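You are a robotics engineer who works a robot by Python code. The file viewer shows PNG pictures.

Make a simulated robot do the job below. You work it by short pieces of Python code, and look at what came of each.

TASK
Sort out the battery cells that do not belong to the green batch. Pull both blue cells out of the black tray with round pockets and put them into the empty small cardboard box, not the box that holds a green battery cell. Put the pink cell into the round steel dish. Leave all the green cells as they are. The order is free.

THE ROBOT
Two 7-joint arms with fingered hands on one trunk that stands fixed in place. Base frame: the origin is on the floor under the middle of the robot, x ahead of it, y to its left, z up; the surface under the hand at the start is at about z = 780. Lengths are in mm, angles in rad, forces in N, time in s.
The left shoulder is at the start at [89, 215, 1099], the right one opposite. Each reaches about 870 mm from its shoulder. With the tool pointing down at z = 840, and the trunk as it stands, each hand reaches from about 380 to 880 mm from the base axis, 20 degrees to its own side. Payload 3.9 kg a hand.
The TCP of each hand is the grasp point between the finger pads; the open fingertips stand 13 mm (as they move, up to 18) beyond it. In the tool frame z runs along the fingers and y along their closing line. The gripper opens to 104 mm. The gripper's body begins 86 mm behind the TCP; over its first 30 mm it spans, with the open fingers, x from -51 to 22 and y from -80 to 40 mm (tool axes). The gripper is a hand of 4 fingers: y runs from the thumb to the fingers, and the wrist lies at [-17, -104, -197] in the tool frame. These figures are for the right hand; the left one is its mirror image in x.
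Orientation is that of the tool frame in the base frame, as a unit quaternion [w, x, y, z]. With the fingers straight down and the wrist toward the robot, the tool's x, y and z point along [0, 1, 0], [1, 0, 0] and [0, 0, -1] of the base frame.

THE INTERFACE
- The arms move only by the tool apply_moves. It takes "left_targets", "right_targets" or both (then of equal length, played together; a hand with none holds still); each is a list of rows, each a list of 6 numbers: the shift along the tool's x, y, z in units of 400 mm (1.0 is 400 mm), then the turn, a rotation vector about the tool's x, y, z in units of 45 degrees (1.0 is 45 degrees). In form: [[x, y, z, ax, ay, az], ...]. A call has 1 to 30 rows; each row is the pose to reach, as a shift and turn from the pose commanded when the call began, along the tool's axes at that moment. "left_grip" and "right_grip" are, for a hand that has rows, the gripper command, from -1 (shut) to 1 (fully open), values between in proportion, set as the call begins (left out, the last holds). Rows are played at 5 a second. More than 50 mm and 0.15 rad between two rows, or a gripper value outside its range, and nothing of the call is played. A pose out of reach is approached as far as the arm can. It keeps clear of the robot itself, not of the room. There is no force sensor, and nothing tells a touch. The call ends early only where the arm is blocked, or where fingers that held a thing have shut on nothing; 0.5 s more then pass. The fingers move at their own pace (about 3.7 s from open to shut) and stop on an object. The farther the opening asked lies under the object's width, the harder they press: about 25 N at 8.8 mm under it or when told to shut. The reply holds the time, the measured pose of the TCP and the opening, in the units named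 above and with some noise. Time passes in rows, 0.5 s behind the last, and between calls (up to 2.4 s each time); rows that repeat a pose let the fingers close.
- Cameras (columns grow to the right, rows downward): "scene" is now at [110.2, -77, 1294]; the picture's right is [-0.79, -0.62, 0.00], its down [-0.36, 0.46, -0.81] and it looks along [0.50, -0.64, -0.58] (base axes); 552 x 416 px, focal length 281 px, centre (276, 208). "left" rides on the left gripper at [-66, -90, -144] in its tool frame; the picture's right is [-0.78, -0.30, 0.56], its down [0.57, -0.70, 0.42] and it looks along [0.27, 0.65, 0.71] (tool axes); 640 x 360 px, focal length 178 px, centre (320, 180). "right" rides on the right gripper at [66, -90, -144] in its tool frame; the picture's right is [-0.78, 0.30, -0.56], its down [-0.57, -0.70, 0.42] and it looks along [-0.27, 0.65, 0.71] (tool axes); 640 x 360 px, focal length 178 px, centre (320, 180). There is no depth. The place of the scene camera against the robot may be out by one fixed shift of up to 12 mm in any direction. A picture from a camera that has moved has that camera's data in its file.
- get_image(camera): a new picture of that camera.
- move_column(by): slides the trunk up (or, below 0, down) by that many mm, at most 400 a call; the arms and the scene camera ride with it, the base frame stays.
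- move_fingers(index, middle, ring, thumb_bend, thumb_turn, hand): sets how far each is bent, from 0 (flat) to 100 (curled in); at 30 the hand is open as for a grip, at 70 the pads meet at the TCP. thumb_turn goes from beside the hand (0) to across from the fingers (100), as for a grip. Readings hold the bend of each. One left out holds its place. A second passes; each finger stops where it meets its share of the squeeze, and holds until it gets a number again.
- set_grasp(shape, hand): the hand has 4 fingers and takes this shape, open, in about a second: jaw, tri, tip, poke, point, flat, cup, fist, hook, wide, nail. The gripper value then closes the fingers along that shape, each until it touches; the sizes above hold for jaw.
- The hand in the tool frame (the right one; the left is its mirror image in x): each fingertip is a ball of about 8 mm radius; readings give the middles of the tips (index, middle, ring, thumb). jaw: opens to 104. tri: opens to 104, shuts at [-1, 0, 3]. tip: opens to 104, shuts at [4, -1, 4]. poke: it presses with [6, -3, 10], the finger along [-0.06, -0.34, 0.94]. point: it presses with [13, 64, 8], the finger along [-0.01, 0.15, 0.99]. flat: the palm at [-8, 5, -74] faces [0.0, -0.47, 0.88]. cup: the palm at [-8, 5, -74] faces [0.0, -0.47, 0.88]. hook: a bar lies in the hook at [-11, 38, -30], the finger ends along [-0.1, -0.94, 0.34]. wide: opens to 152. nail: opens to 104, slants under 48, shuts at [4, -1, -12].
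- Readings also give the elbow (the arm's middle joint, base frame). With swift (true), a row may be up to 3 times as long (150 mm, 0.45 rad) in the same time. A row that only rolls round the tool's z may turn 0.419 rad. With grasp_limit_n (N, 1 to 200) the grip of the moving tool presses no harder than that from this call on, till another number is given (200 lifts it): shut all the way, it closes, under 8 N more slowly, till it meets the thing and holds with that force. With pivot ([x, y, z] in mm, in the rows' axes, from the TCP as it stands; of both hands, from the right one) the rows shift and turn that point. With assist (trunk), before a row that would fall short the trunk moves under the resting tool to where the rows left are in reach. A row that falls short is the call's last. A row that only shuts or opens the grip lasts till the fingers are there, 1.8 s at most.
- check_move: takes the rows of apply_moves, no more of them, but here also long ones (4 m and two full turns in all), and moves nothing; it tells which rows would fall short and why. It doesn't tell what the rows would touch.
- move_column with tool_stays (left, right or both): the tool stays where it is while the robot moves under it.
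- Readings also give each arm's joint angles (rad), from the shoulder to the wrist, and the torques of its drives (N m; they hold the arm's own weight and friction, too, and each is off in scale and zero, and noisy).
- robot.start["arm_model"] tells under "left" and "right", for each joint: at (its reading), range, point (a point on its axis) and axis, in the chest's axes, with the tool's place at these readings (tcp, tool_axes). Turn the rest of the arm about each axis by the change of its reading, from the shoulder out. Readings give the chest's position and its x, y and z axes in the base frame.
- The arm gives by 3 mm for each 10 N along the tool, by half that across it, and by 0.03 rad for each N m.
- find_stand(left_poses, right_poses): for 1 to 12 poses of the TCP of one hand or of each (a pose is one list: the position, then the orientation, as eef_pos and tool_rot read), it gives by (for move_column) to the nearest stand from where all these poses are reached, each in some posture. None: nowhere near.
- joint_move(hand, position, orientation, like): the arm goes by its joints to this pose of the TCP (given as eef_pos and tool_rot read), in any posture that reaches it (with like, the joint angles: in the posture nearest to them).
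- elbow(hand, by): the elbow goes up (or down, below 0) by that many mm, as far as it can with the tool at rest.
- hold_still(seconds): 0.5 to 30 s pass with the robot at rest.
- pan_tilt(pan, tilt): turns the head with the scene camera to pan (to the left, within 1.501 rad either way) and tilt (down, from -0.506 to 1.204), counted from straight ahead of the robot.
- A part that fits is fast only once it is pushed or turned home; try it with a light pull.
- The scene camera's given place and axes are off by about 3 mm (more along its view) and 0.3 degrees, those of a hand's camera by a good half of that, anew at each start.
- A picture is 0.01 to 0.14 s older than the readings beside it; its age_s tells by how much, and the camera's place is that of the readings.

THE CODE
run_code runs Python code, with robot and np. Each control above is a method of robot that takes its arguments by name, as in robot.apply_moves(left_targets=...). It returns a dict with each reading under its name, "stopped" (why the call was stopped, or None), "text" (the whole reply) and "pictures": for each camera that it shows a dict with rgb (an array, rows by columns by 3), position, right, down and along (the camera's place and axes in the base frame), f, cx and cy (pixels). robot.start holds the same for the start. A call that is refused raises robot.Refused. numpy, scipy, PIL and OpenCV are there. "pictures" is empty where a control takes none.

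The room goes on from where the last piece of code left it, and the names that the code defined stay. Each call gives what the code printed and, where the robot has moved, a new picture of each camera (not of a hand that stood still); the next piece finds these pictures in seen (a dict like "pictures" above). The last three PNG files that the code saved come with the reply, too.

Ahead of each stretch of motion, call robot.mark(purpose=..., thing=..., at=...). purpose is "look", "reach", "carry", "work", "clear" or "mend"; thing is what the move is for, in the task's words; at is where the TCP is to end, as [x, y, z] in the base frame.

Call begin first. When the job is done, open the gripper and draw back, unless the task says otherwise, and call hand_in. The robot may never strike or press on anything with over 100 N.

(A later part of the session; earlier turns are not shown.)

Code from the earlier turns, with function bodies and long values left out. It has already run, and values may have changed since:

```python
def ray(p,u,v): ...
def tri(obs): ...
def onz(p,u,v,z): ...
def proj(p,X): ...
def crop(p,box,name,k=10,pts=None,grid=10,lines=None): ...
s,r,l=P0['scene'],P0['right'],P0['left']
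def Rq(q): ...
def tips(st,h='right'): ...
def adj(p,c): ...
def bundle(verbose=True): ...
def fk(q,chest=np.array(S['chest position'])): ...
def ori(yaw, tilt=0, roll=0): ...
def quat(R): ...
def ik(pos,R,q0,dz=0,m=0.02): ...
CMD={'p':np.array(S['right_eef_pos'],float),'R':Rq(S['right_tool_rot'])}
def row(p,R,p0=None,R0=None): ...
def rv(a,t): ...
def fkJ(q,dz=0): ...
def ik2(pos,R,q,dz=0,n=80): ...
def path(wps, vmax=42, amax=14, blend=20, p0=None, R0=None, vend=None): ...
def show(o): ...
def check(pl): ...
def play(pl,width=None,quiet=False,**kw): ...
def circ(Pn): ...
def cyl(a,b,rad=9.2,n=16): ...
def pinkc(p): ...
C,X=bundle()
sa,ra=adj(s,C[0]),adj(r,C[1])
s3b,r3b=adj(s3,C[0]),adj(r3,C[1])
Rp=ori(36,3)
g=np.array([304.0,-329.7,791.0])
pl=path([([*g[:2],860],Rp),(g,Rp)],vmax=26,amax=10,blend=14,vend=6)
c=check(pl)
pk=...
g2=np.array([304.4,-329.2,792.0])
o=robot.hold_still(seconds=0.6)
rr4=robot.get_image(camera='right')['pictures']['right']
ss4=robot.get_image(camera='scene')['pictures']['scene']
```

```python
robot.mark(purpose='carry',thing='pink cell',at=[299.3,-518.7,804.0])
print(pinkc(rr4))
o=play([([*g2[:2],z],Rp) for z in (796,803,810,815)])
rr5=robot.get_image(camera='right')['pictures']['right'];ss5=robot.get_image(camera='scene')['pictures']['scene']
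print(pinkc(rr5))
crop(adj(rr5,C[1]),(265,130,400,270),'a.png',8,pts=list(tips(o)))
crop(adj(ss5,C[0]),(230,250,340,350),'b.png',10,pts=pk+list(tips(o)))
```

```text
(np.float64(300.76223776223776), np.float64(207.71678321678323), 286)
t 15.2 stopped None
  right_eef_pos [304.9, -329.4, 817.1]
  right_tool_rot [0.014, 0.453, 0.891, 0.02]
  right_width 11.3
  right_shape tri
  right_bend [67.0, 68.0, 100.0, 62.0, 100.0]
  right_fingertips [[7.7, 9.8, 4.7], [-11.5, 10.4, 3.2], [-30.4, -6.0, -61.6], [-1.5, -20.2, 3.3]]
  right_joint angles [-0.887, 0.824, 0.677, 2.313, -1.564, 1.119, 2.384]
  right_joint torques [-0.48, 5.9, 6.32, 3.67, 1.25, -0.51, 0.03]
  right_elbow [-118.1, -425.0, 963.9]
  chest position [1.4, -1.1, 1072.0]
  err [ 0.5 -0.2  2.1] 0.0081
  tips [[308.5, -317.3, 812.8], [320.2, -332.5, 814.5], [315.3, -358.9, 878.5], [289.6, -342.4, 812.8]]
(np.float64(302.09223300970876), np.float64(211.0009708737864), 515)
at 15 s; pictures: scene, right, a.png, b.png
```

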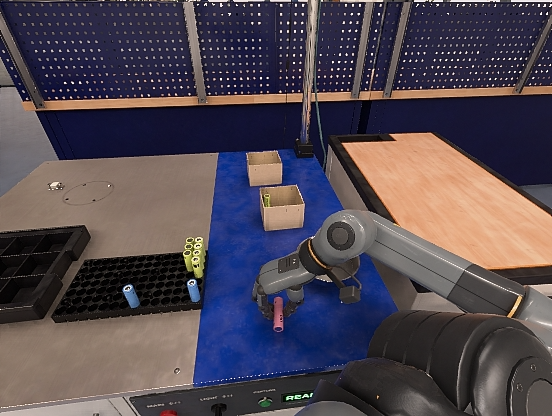

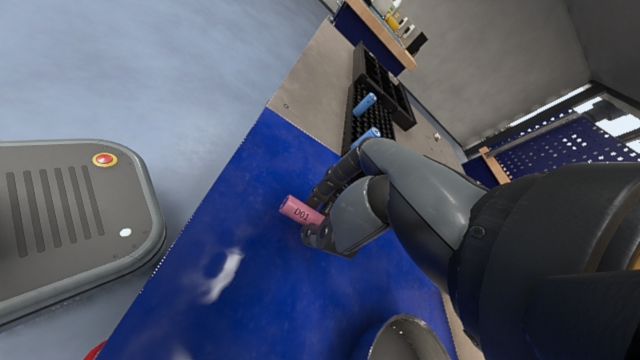

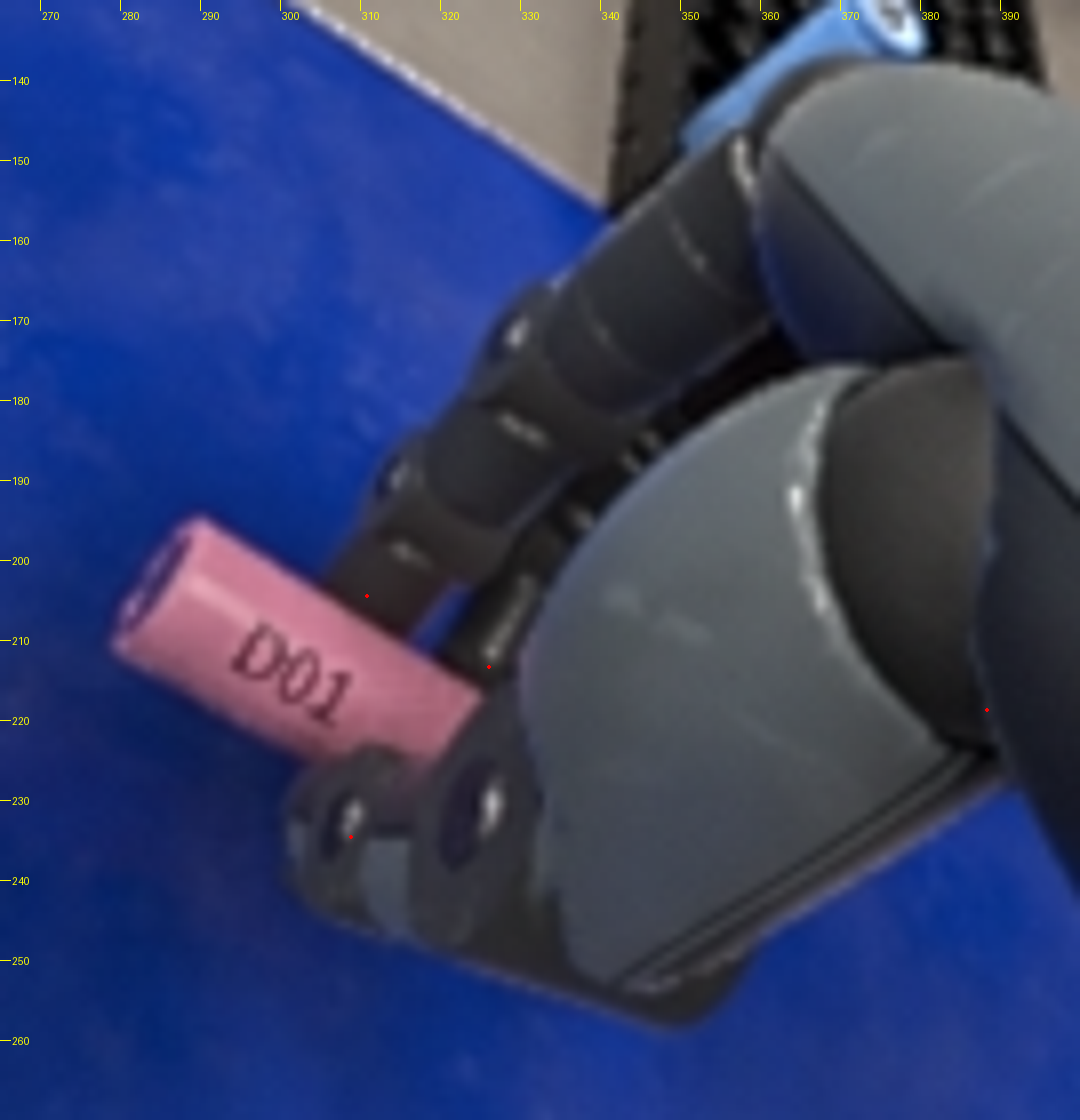

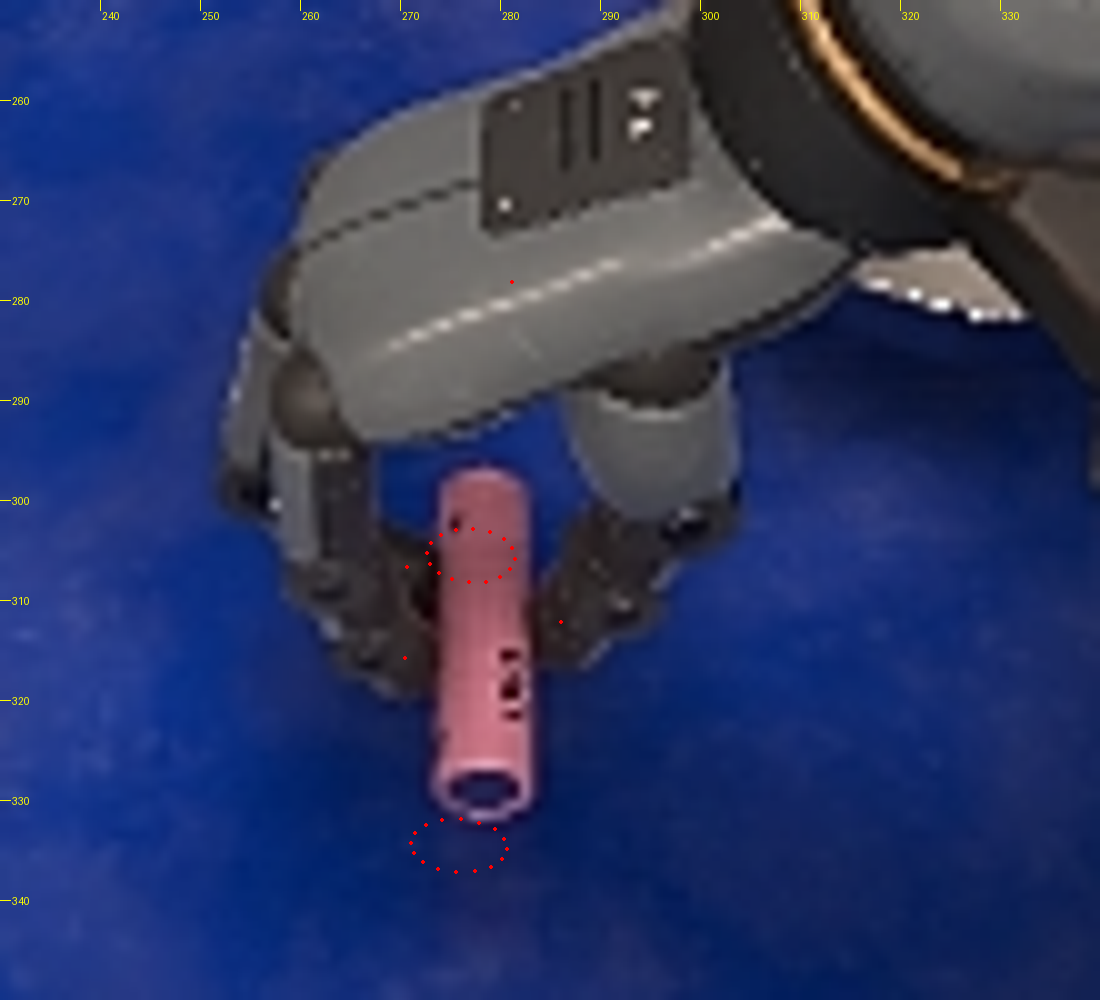

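```python
CMD['p']=CMD['p']+[0.3,-0.2,1.7]
DISH=np.array([301.5,-517.0])
Rd=ori(33,3)
pl=path([([*CMD['p'][:2]+[0,-25],858],Rp),([*DISH,860],Rd),([*DISH,804.5],Rd)],vmax=24,amax=7,blend=14,vend=4)
c=check(pl);print(np.round([p for p,R in pl]))
if 'every row' in c['text']:
    o=play(pl)
    rr5=robot.get_image(camera='right')['pictures']['right'];ss5=robot.get_image(camera='scene')['pictures']['scene']
    crop(adj(rr5,C[1]),(225,130,400,300),'a.png',7,pts=list(tips(o)))
    crop(adj(ss5,C[0]),(270,190,390,300),'b.png',10,pts=list(tips(o)))
```

```text
16 rows: every row is in reach
right fingertips at the last pose, as now bent (base frame): [[305.0, -505.0, 799.0], [316.0, -520.0, 801.0], [309.0, -547.0, 865.0], [285.0, -529.0, 799.0]]
[[ 305. -332.  821.]
 [ 305. -338.  830.]
 [ 305. -347.  845.]
 [ 304. -364.  856.]
 [ 304. -386.  858.]
 [ 304. -408.  859.]
 [ 303. -431.  859.]
 [ 303. -454.  859.]
 [ 302. -477.  860.]
 [ 302. -499.  859.]
 [ 302. -513.  852.]
 [ 302. -517.  838.]
 [ 302. -517.  824.]
 [ 302. -517.  814.]
 [ 302. -517.  807.]
 [ 302. -517.  804.]]
t 18.7 stopped None
  right_eef_pos [302.2, -517.4, 808.1]
  right_tool_rot [0.015, 0.477, 0.879, 0.022]
  right_width 11.4
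  right_shape tri
  right_bend [67.0, 67.0, 100.0, 62.0, 100.0]
  right_fingertips [[7.7, 9.8, 4.7], [-11.2, 12.6, 4.4], [-30.4, -6.0, -61.6], [-0.9, -18.8, 2.5]]
  right_joint angles [-0.78, 0.883, 0.791, 1.745, -1.351, 1.302, 1.963]
  right_joint torques [-2.65, 8.01, 4.83, 1.88, -0.18, 0.01, -0.09]
  right_elbow [-90.0, -442.5, 959.4]
  chest position [-0.7, 1.6, 1071.5]
  err [ 0.7 -0.4  3.6] 0.0054
  tips [[306.4, -505.5, 803.9], [319.1, -519.8, 804.4], [310.8, -547.7, 869.5], [287.1, -528.3, 804.6]]
at 19 s; pictures: scene, right, a.png, b.png
```

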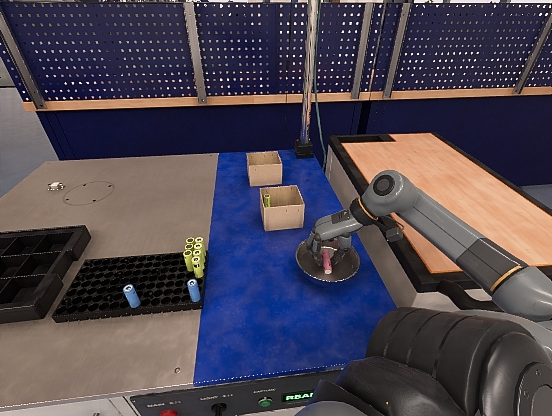

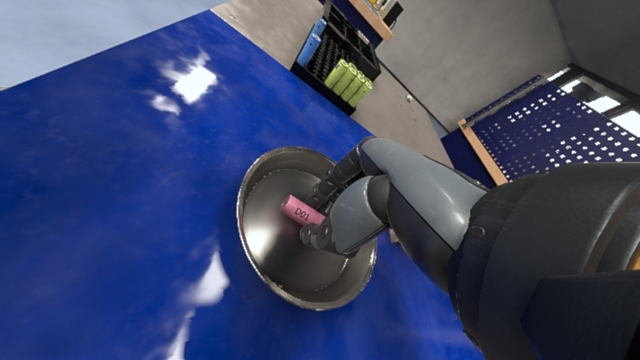

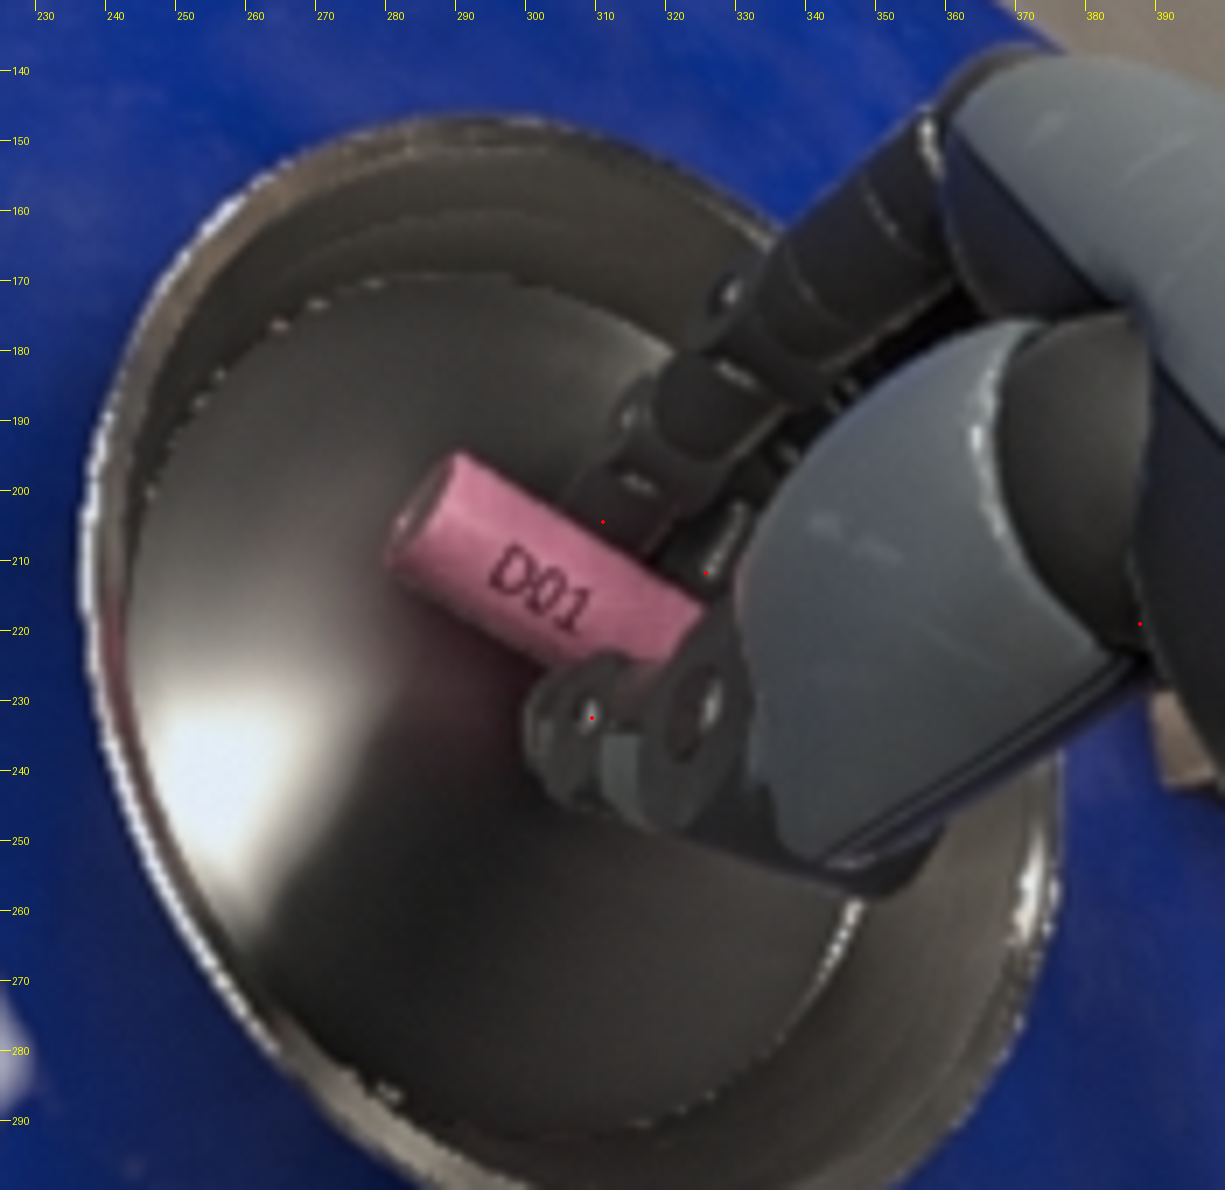

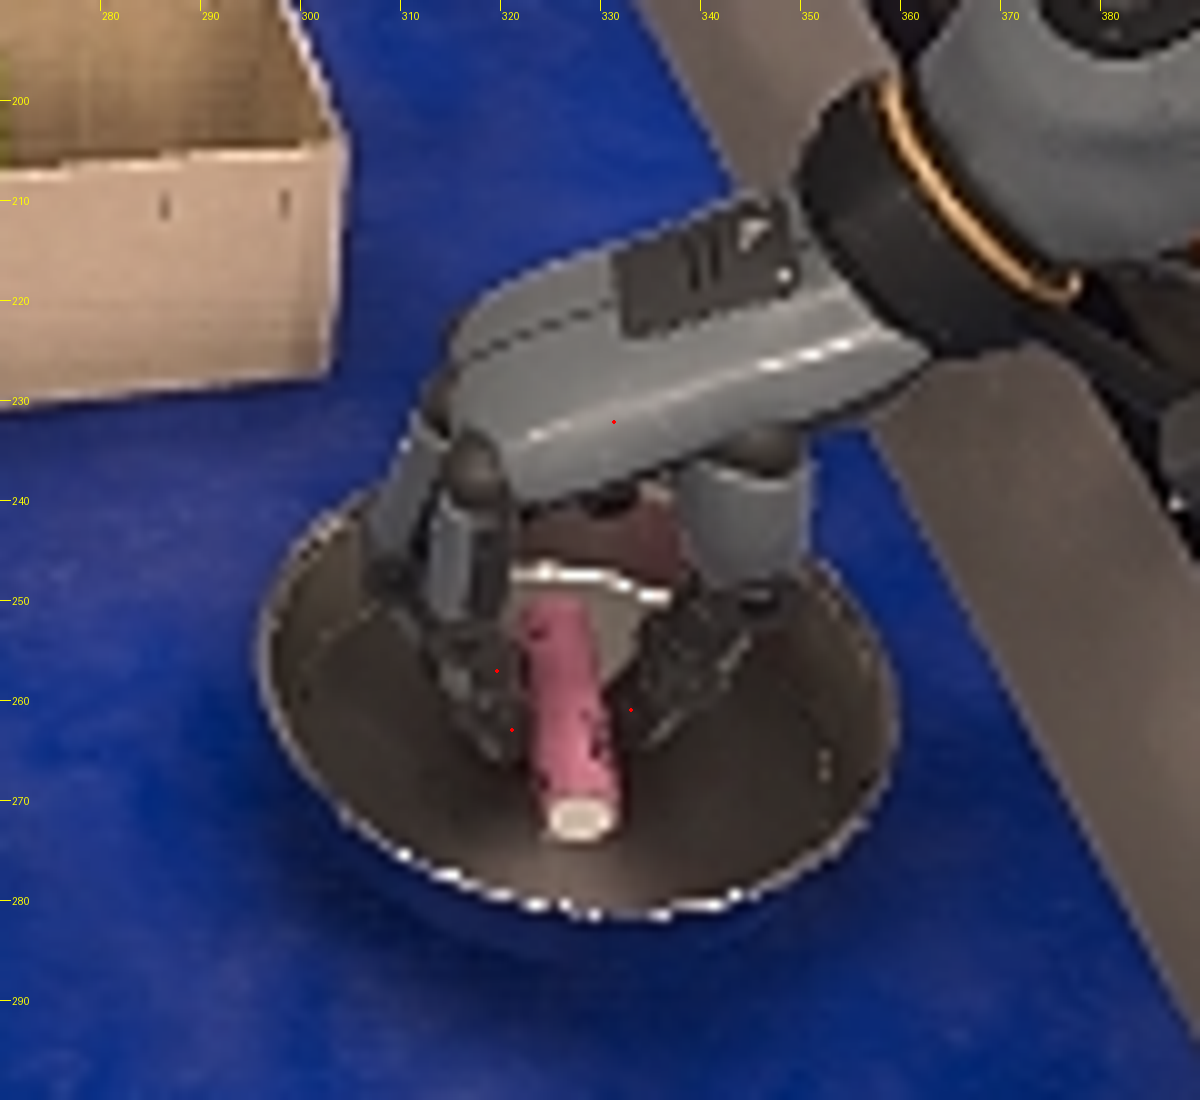

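```python
st4={'p':np.array([303.1,-329.0,794.0]),'R':Rq([0.013,0.453,0.891,0.019])}
a4,b4=adj(rr4,C[1]),adj(ss4,C[0])
for n,(u,v) in {'thumbMCP':((323.5,230.5),(297,310)),'thumbIP':((307,233),(290.5,318)),'iPIP':((329,171),(262.5,315.7)),'iDIP':((314.5,189),(266.5,321.5)),'iMCP':((367,150),(261.3,297.7))}.items():
    x,e=tri([(a4,*u),(b4,*v)]);print(n,np.round(st4['R'].inv().apply(x-st4['p']),1),e)
robot.mark(purpose='clear',thing='pink cell',at=[305,-505,900])
o=play([([*DISH,807.5],Rd)],width=38,quiet=True)
o=play(path([([*DISH,850],Rd),([312,-500,905],ori(33))],vmax=30,amax=9,blend=10))
```

```text
thumbMCP [ 10.3 -36.6 -47. ] [0.5, 0.5]
thumbIP [  5.4 -27.4 -12.3] [0.8, 0.8]
iPIP [ 16.7  27.1 -32.7] [0.1, 0.1]
iDIP [13.7 18.9 -8.6] [0.7, 0.7]
iMCP [  8.4  30.8 -73.9] [1.2, 1.2]
t 21.2 stopped None
  right_eef_pos [311.3, -500.4, 903.7]
  right_tool_rot [0.002, 0.479, 0.878, -0.001]
  right_width 39.3
  right_shape tri
  right_bend [55.0, 55.0, 95.0, 54.0, 100.0]
  right_fingertips [[9.0, 27.3, 4.4], [-11.5, 27.4, 4.2], [-30.0, -6.7, -55.2], [-0.4, -28.5, 3.0]]
  right_joint angles [-0.808, 1.03, 0.983, 1.831, -1.3, 1.424, 2.194]
  right_joint torques [-0.27, 8.87, 8.24, 1.9, 1.27, -0.37, 0.01]
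  right_elbow [-79.7, -468.6, 995.2]
  chest position [0.3, 0.7, 1072.5]
  err [-0.7 -0.4 -1.3] 0.006
  tips [[329.4, -478.1, 899.3], [340.6, -495.3, 899.6], [321.8, -529.0, 959.0], [287.6, -516.2, 900.7]]
at 21 s; pictures: scene, right
```

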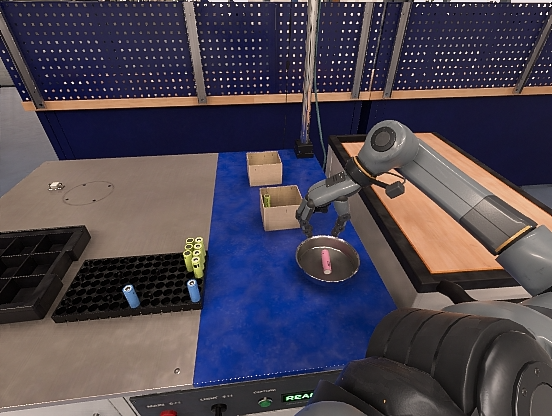

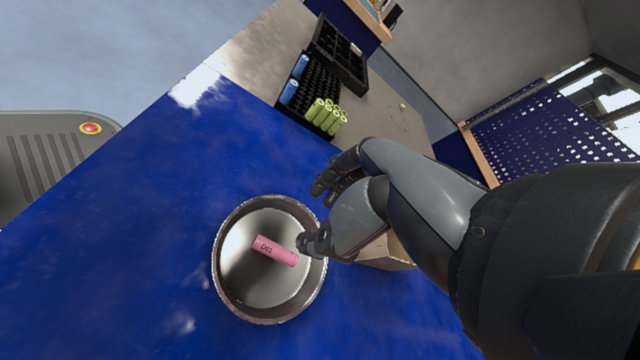

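```python
from scipy.optimize import minimize
sa=adj(s,C[0])
fb=np.array([onz(sa,u,v,863) for u,v in [(248.8,165),(281.8,162.7),(277.3,151),(246.6,153)]]);print(fb,fb.mean(0))
BOX=fb.mean(0)[:2]+[-0.7,1.0]
U=(fb[2]+fb[3]-fb[0]-fb[1])[:2];hu=np.linalg.norm(U)/4;U/=np.linalg.norm(U);V=np.array([-U[1],U[0]]);hv=np.linalg.norm((fb[0]+fb[3]-fb[1]-fb[2])[:2])/4
print(BOX,np.degrees(np.arctan2(U[1],U[0])),hu,hv)
def chain(js,n=6):
    js=np.array(js,float);return np.vstack([np.linspace(a,b,n) for a,b in zip(js,js[1:])])
def hand(op=0):
    return np.vstack([chain([(0,-17-op,3,9),(-2,-26-.8*op,-12,10.5),(-3,-36-.45*op,-47,13.5),(-8,-35,-85,18),(-17,-62,-140,36),(-17,-104,-197,48)]),
      chain([(8,13+op,4,8.5),(7,21+.9*op,-9,9),(7,29+.6*op,-33,10.5),(5,31,-74,12),(0,-40,-120,22)]),
      chain([(-11,13+op,4,8.5),(-12,24+.9*op,-9,9),(-14,35+.6*op,-33,10.5),(-17,34,-78,12)]),
      chain([(-39,30,-76,12),(-35,12,-35,11),(-32,-12,-42,10),(-30,-7,-56,9)]),[(70,-99,-154,26)]])
HAND=np.vstack([hand(0),hand(7)])
NEAR=np.array([505.3,-608.5])
def boxdist(Pw,c=None):
    c=BOX if c is None else c
    a=np.abs((Pw[:,:2]-c)@U)-(hu-1.2);b=np.abs((Pw[:,:2]-c)@V)-(hv-1.2)
    d=np.where((a<0)&(b<0),-np.maximum(a,b),np.hypot(np.maximum(a,0),np.maximum(b,0)))
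    return np.hypot(d,np.maximum(Pw[:,2]-862,0))-1.2
def cellpts(phi,depth=8):
    ax=ori(0,0,phi).inv().apply([0,0,-1]);c=np.array([-1.5,-1,3.5]);return np.array([c+ax*t for t in np.linspace(-depth,65-depth,7)]),ax
def solve(phi,reach=626,zs=1000,rollmax=90,clr=5):
    cp,ax=cellpts(phi,11)
    def un(x): return np.array([*(BOX+x[0]*U+x[1]*V),860+x[2]]),ori(*x[3:])
    def obj(x):
        p,R=un(x);w=p+R.apply(cp);return 0.5*(w[3,2]+w[-1,2])-800+0.0005*(x[3]+43)**2
    def con(x):
        p,R=un(x);h=p+R.apply(HAND[:,:3]);w=p+R.apply(cp)
        wr=p+R.apply([-17,-104,-197])
        return np.r_[boxdist(h)-HAND[:,3]-clr,boxdist(h,NEAR)-HAND[:,3]-15,hu-16-np.abs((w[:,:2]-BOX)@U),hv-16-np.abs((w[:,:2]-BOX)@V),reach-np.linalg.norm(wr-[86,-221,zs])]
    best=None
    for x0 in ([0,0,30,-45,35,0],[0,0,30,-10,25,30],[0,0,30,15,5,50],[0,0,30,-70,30,-20]):
        x0=np.array(x0,float);x0[5]=np.clip(x0[5],-rollmax,rollmax)
        q=minimize(obj,x0,constraints={'type':'ineq','fun':con},bounds=[(-50,50),(-50,50),(-60,80),(-140,60),(-30,70),(-rollmax,rollmax)],method='SLSQP',options={'maxiter':200})
        if con(q.x).min()>-0.2 and (best is None or q.fun<best.fun):best=q
    if best is None: print(phi,'none');return
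    p,R=un(best.x);w=p+R.apply(cp);tl=np.degrees(np.arccos(-R.apply(ax)[2]))
    print(f'phi {phi} reach {reach} zs {zs} rollmax {rollmax}:',np.round(best.x,0),'bottom',round(w[-1,2]-9.2*np.sin(np.radians(tl))),'com',round(w[3,2]),'cell tilt',round(tl))
    return p,R
for rm in (0.01,90):
    for zs in (1078,1000,960):
        solve(0,zs=zs,rollmax=rm)
for phi in (20,30,45,-20):
    solve(phi)
```

```text
[[ 706.  -690.   863. ]
 [ 628.9 -773.3  863. ]
 [ 700.5 -839.7  863. ]
 [ 777.8 -755.9  863. ]] [ 703.3   -764.725  863.   ]
[ 702.6   -763.725] -42.69445102683442 48.776819545763736 56.8780328861679
phi 0 reach 626 zs 1078 rollmax 0.01: [ -2. -20.  22. -48.  36.  -0.] bottom 829 com 861 cell tilt 36
phi 0 reach 626 zs 1000 rollmax 0.01: [  2. -22.  18. -48.  34.  -0.] bottom 825 com 857 cell tilt 34
phi 0 reach 626 zs 960 rollmax 0.01: [  2. -23.  18. -49.  34.  -0.] bottom 825 com 857 cell tilt 34
phi 0 reach 626 zs 1078 rollmax 90: [ -7. -20.  13. -93.  14. -42.] bottom 824 com 854 cell tilt 44
phi 0 reach 626 zs 1000 rollmax 90: [ -1. -19.  10. -90.  16. -38.] bottom 820 com 850 cell tilt 41
phi 0 reach 626 zs 960 rollmax 90: [ -1. -19.  10. -90.  16. -38.] bottom 820 com 850 cell tilt 41
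phi 20 reach 626 zs 1000 rollmax 90: [-18. -10.   4.  21.  -8.  57.] bottom 815 com 846 cell tilt 38
phi 30 reach 626 zs 1000 rollmax 90: [-18. -13.   4.  21.  -9.  57.] bottom 811 com 844 cell tilt 28
phi 45 reach 626 zs 1000 rollmax 90: [-18. -13.   4.  21.  -9.  57.] bottom 809 com 842 cell tilt 15
phi -20 reach 626 zs 1000 rollmax 90: [ -0.  -7.  10. -90.  16. -39.] bottom 813 com 846 cell tilt 25
at 21 s; pictures: none, as the robot has not moved
```

```python
CMD['p']=CMD['p']+[-0.3,0,-1.0]
def solve2(phi,reach,clr=6,clr2=20,depth=12,vfix=None):
    cp,ax=cellpts(phi,depth)
    def un(x): return np.array([*(BOX+x[0]*U+x[1]*V),860+x[2]]),ori(*x[3:])
    def obj(x):
        p,R=un(x);w=p+R.apply(cp);return 0.5*(w[3,2]+w[-1,2])-800
    def con(x):
        p,R=un(x);h=p+R.apply(HAND[:,:3]);w=p+R.apply(cp);wr=p+R.apply([-17,-104,-197])
        return np.r_[boxdist(h)-HAND[:,3]-clr,boxdist(h,NEAR)-HAND[:,3]-clr2,hu-16-np.abs((w[:,:2]-BOX)@U),hv-16-np.abs((w[:,:2]-BOX)@V),reach-np.linalg.norm(wr-[86,-221,1078])]
    q=minimize(obj,[-15,vfix or -10,15,20,-8,52],constraints={'type':'ineq','fun':con},bounds=[(-50,50),(-50,50) if vfix is None else (vfix-.1,vfix+.1),(-60,80),(-140,60),(-30,70),(-90,90)],method='SLSQP',options={'maxiter':200})
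    p,R=un(q.x);w=p+R.apply(cp);tl=np.degrees(np.arccos(-R.apply(ax)[2]))
    print(phi,reach,np.round(q.x,0),'bottom',round(w[-1,2]-9.2*np.sin(np.radians(tl))),'com',round(w[3,2]),'tilt',round(tl),round(con(q.x).min(),1))
    return p,R
qn=np.array(o['right_joint angles'])
for rc in (618,624,628):
    pb,Rb=solve2(33,rc)
for v in (-20,0,10): solve2(33,624,vfix=v)
pb,Rb=solve2(33,624)
for yaw in (30,45,60):
    Rg=ori(yaw,0,33)
    for k in ('B','A'):
        gp=X[k]-[0,0,9]
        q=qn.copy()
        for pp,RR in path([(gp+[0,0,50],Rg),(gp,Rg)]): q,e,pt=ik2(pp,RR,q)
        qq=q.copy()
        for pp,RR in path([(gp+[0,0,110],Rg),(pb+[-10,10,80],Rb),(pb,Rb)],p0=gp,R0=Rg): qq,e2,pt2=ik2(pp,RR,qq)
        print(yaw,k,np.round(q,2),round(e,1),np.round(pt[3]),'|',np.round(qq,2),round(e2,1),np.round(pt2[3]))
        c=robot.check_move(right_targets=[row(*x) for x in [(gp+[0,0,50],Rg),(gp,Rg),(gp+[0,0,110],Rg),(pb+[-10,10,80],Rb),(pb,Rb)]]);print('    ',c['text'].split('\n')[0])
```

```text
33 618 [-27.  -7.  12.  22.  -7.  58.] bottom 820 com 853 tilt 26 -0.0
33 624 [-24.  -7.   9.  22.  -7.  57.] bottom 817 com 850 tilt 25 -0.0
33 628 [-21.  -7.   7.  22.  -8.  56.] bottom 815 com 848 tilt 24 -0.0
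33 624 [-23. -20.   9.  20.  -9.  58.] bottom 817 com 850 tilt 26 -0.0
33 624 [-24.  -0.   9.  22.  -7.  57.] bottom 817 com 850 tilt 25 -0.0
33 624 [-24.  10.  11.  23.  -2.  55.] bottom 818 com 851 tilt 22 -0.0
33 624 [-24.  -7.   9.  22.  -7.  57.] bottom 817 com 850 tilt 25 -0.0
30 B [-0.03  0.91  0.06  2.41 -2.6   1.42  3.  ] 0.1 [  93. -454.  896.] | [ 0.79  0.97  0.27  0.41 -2.29  0.59  1.39] 0.0 [ 262. -441. 1004.]
     every row is in reach
30 A [ 0.39  0.64 -0.26  2.13 -2.85  1.55  3.  ] 0.1 [ 210. -380.  867.] | [ 0.78  0.95  0.35  0.42 -2.37  0.61  1.38] 0.0 [ 263. -439. 1001.]
     every row is in reach
45 B [-0.13  1.38  0.07  2.34 -2.24  0.97  3.  ] 0.1 [  81. -509. 1017.] | [ 0.8   1.05 -0.09  0.37 -1.98  0.53  1.43] 0.0 [ 259. -447. 1015.]
     every row is in reach
45 A [-1.15  2.49  1.4   2.01 -2.23  0.9   3.  ] 218.3 [ 229. -408. 1219.] | [-1.15  2.56  0.25  1.02  2.09  0.1  -0.53] 295.1 [ 242. -407. 1201.]
     every row is in reach
60 B [-0.29  1.49  0.15  2.25 -1.89  0.69  2.56] 0.0 [  64. -513. 1051.] | [ 0.81  1.08 -0.24  0.37 -1.84  0.51  1.44] 0.0 [ 259. -448. 1020.]
     every row is in reach
60 A [ 0.57  1.26 -0.57  2.05 -2.13  0.89  2.81] 0.0 [ 201. -481. 1012.] | [ 0.82  1.1  -0.35  0.36 -1.75  0.49  1.44] 0.0 [ 258. -449. 1022.]
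     every row is in reach
at 21 s; pictures: scene
```

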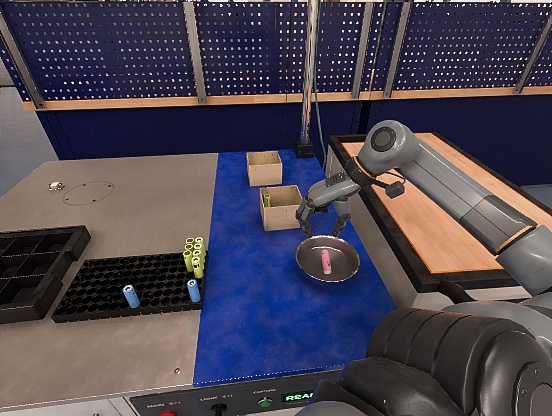

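```python
PHI=33
Rg=ori(60,0,PHI);cc=np.array([-1.2,-0.8,3.5])
gB=X['B']-[0,0,12.5]-Rg.apply(cc)
pl=path([(gB+[-8,-12,72],Rg),(gB+[0,0,36],Rg)],vmax=38,amax=12,blend=16,vend=8)
c=check(pl)
if 'every row' in c['text']:
    robot.mark(purpose='reach',thing='blue cell',at=gB.tolist())
    o=play(pl,width=40)
    def look(o,pts=[],sb=None,rb=(250,120,400,280)):
        rr=robot.get_image(camera='right')['pictures']['right'];ss=robot.get_image(camera='scene')['pictures']['scene']
        a,b=adj(rr,C[1]),adj(ss,C[0])
        u,v=proj(b,o['right_eef_pos']).astype(int);sb=sb or (u-50,v-55,u+60,v+55)
        crop(a,rb,'a.png',7,pts=list(pts)+list(tips(o)));crop(b,tuple(map(int,sb)),'b.png',10,pts=list(pts)+list(tips(o)))
        return a,b
    a,b=look(o,cyl(X['B'],X['B']-[0,0,50])+[X['g1'],X['A']])
```

```text
12 rows: every row is in reach
right fingertips at the last pose, as now bent (base frame): [[470.0, -230.0, 867.0], [485.0, -239.0, 877.0], [454.0, -260.0, 937.0], [449.0, -282.0, 872.0]]
t 24.1 stopped None
  right_eef_pos [460.7, -256.6, 874.5]
  right_tool_rot [0.276, 0.249, 0.925, -0.074]
  right_width 39.5
  right_shape tri
  right_bend [55.0, 55.0, 95.0, 55.0, 100.0]
  right_fingertips [[9.0, 27.3, 4.4], [-10.8, 27.9, 4.1], [-30.0, -6.7, -55.2], [-0.4, -29.1, 2.2]]
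  right_joint angles [-0.346, 1.529, 0.293, 2.265, -1.792, 0.735, 2.559]
  right_joint torques [6.19, 7.05, 7.41, -0.08, 0.75, -0.92, -0.01]
  right_elbow [58.8, -514.9, 1062.9]
  chest position [-0.5, -0.2, 1072.3]
  err [-1.  -0.1 -1. ] 0.0044
  tips [[470.0, -230.4, 865.9], [484.5, -238.1, 877.0], [452.9, -259.8, 937.1], [447.4, -282.5, 872.9]]
at 24 s; pictures: scene, right, a.png, b.png
```

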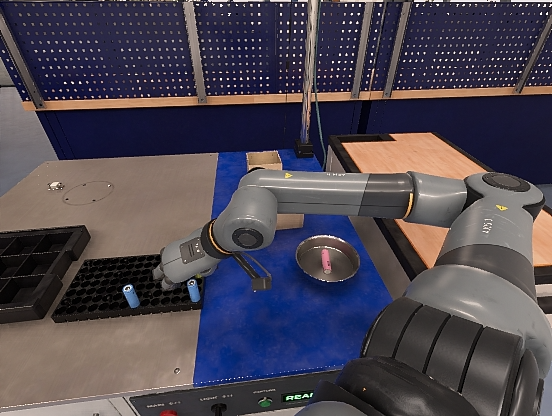

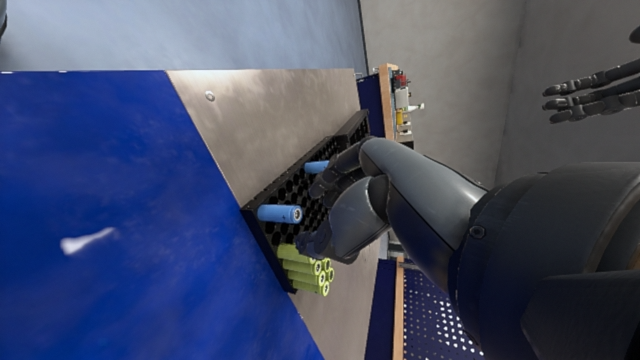

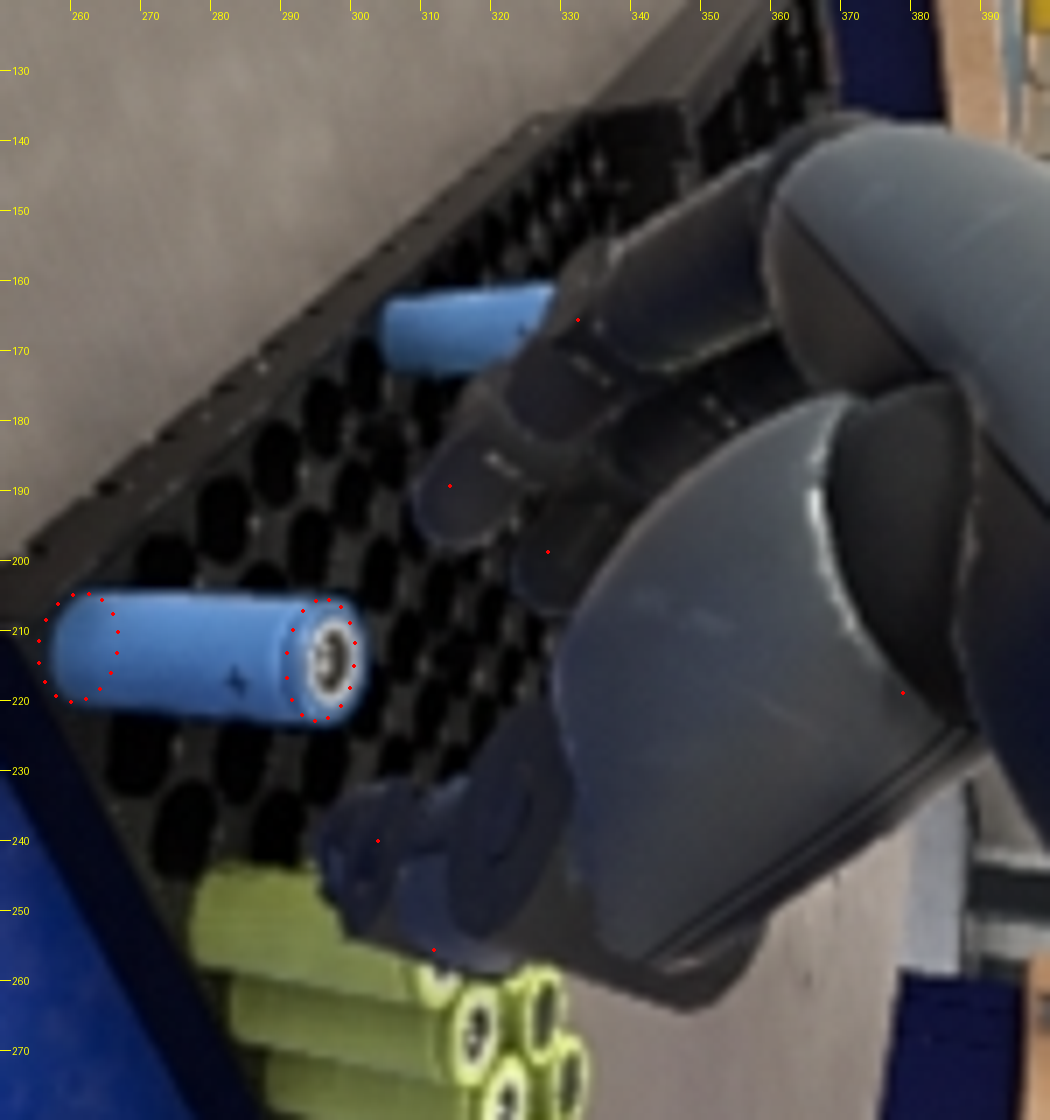

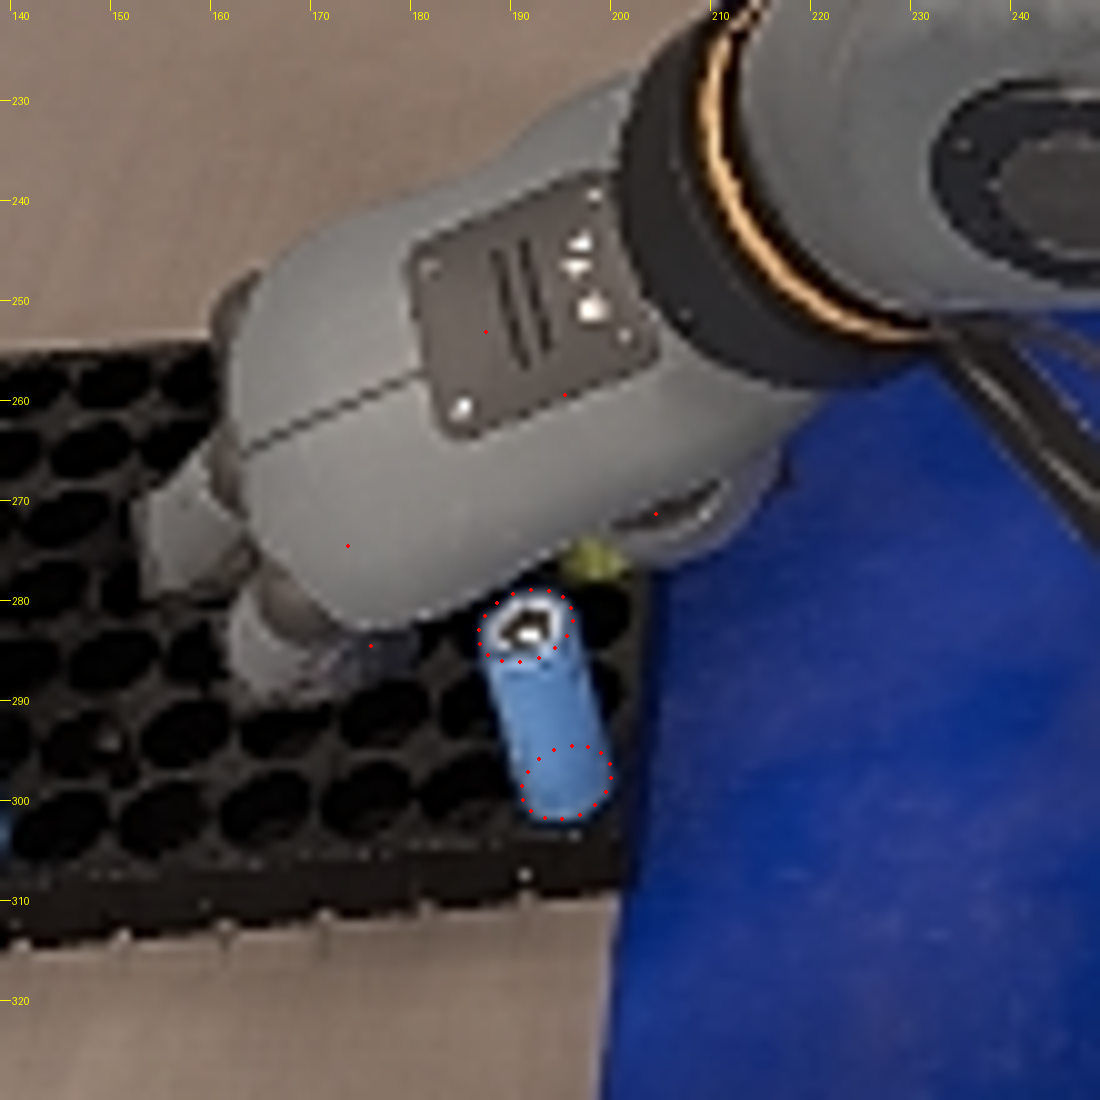

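```python
gB2=gB+[0.6,0.2,1.0]
o=play(path([(gB2,Rg)],vmax=18,amax=9))
o=play([(gB2,Rg)]*5,width=0,grasp_limit_n=6)
a,b=look(o,cyl(X['B'],X['B']-[0,0,50]))
```

```text
t 25.4 stopped None
  right_eef_pos [461.1, -256.9, 840.3]
  right_tool_rot [0.276, 0.249, 0.925, -0.074]
  right_width 39.5
  right_shape tri
  right_bend [55.0, 55.0, 95.0, 55.0, 100.0]
  right_fingertips [[9.0, 27.3, 4.4], [-10.8, 27.9, 4.1], [-30.0, -6.7, -55.2], [-0.4, -29.1, 2.2]]
  right_joint angles [-0.309, 1.534, 0.155, 2.253, -1.883, 0.653, 2.594]
  right_joint torques [6.43, 6.97, 7.53, 0.64, 0.77, -0.91, 0.0]
  right_elbow [65.4, -515.9, 1061.2]
  chest position [0.4, -0.6, 1071.8]
  err [-1.2 -0.6 -0.2] 0.0044
  tips [[470.4, -230.7, 831.7], [484.9, -238.4, 842.8], [453.3, -260.1, 902.9], [447.8, -282.8, 838.7]]
t 27.7 stopped None
  right_eef_pos [461.1, -256.9, 840.2]
  right_tool_rot [0.276, 0.249, 0.925, -0.074]
  right_width 10.6
  right_shape tri
  right_bend [64.0, 67.0, 100.0, 66.0, 100.0]
  right_fingertips [[8.3, 15.4, 4.1], [-11.7, 12.3, 3.8], [-30.0, -7.1, -61.8], [0.0, -15.0, 2.8]]
  right_joint angles [-0.309, 1.534, 0.154, 2.251, -1.881, 0.654, 2.594]
  right_joint torques [6.28, 7.62, 7.79, 0.72, 0.62, -0.89, 0.02]
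  right_elbow [65.4, -515.9, 1061.2]
  chest position [0.5, -0.6, 1071.8]
  err [-1.2 -0.6 -0.3] 0.0044
  tips [[464.8, -241.2, 832.2], [477.5, -252.2, 843.4], [449.9, -258.7, 908.3], [454.9, -270.6, 837.8]]
at 28 s; pictures: scene, right, a.png, b.png
```

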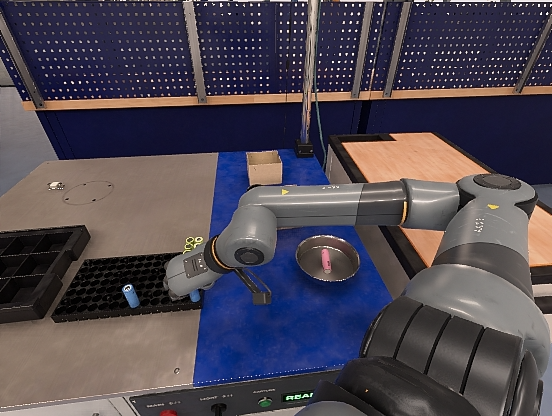

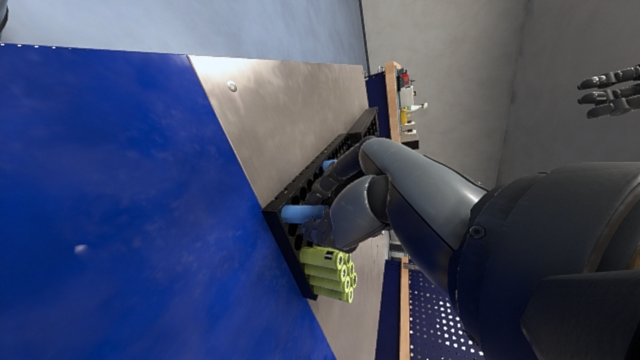

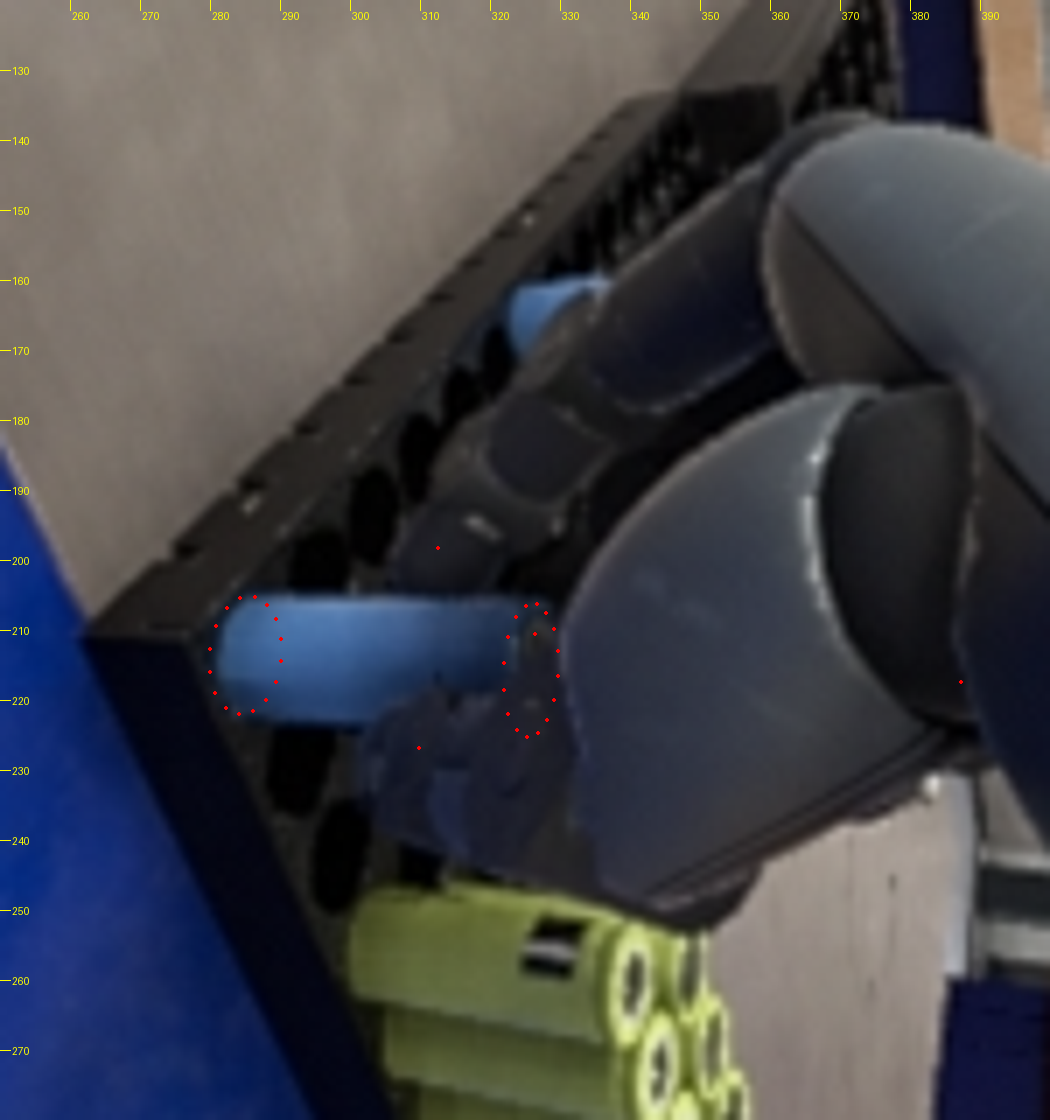

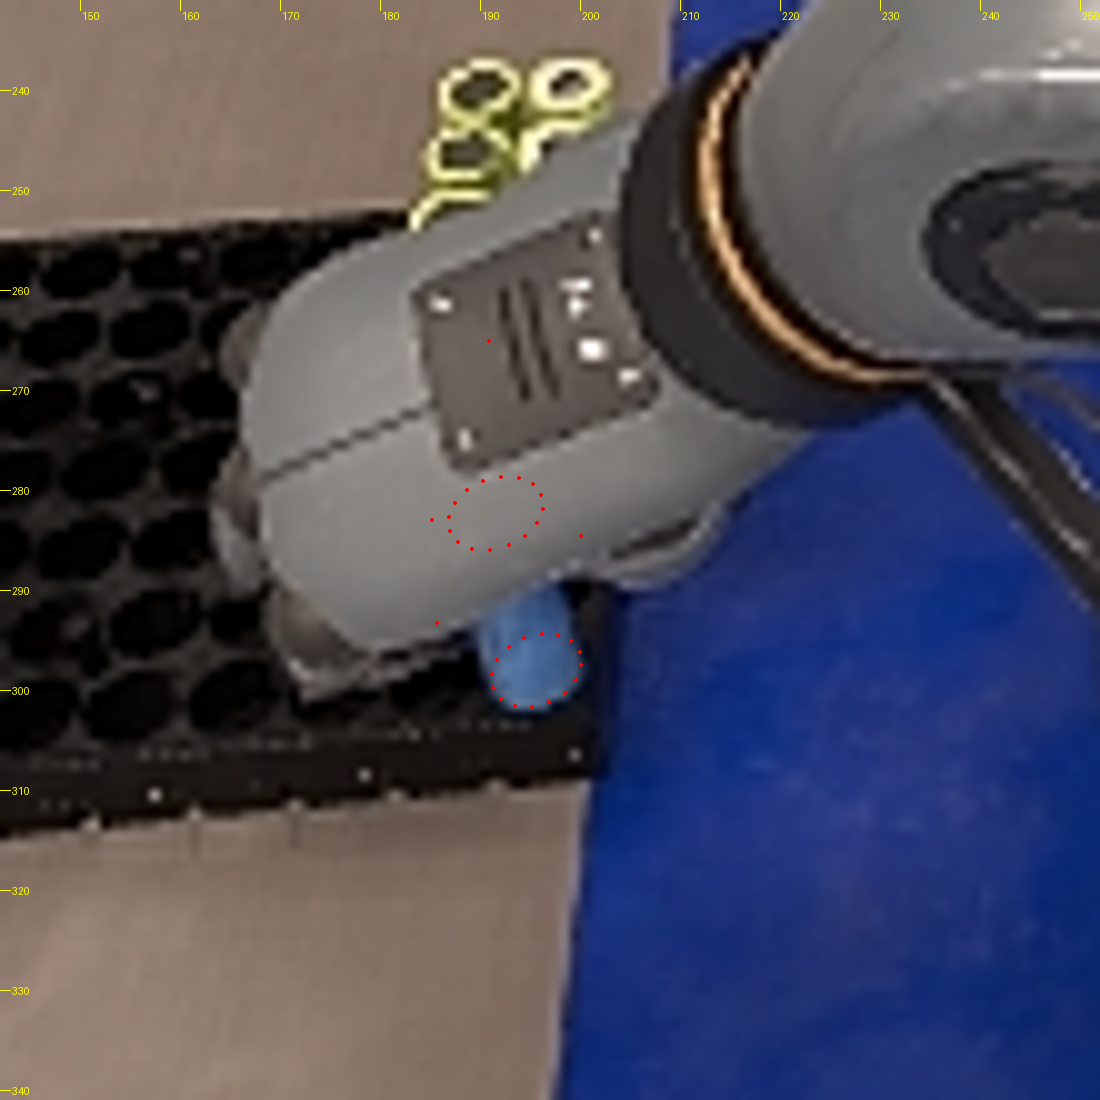

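```python
robot.mark(purpose='work',thing='blue cell',at=(gB2+[0,0,30]).tolist())
o=play([(gB2+[0,0,z],Rg) for z in (3,9,16,23,30)])
a,b=look(o,cyl(X['B']+[0,0,30.5],X['B']+[0,0,-34.5])+[X['g1'],X['g2']])
```

```text
t 29.2 stopped None
  right_eef_pos [461.5, -257.7, 869.6]
  right_tool_rot [0.275, 0.248, 0.926, -0.073]
  right_width 10.5
  right_shape tri
  right_bend [64.0, 67.0, 100.0, 66.0, 100.0]
  right_fingertips [[8.3, 15.4, 4.1], [-11.7, 12.3, 3.8], [-29.5, -4.4, -64.5], [0.0, -15.0, 2.8]]
  right_joint angles [-0.337, 1.536, 0.271, 2.26, -1.799, 0.719, 2.564]
  right_joint torques [6.43, 7.62, 8.0, 0.25, 0.76, -0.78, 0.01]
  right_elbow [60.4, -513.2, 1070.0]
  chest position [0.6, -0.6, 1071.8]
  err [-0.8 -1.4 -0.9] 0.0017
  tips [[465.1, -242.0, 861.7], [477.9, -253.0, 872.8], [450.2, -256.4, 939.7], [455.3, -271.5, 867.2]]
at 29 s; pictures: scene, right, a.png, b.png
```

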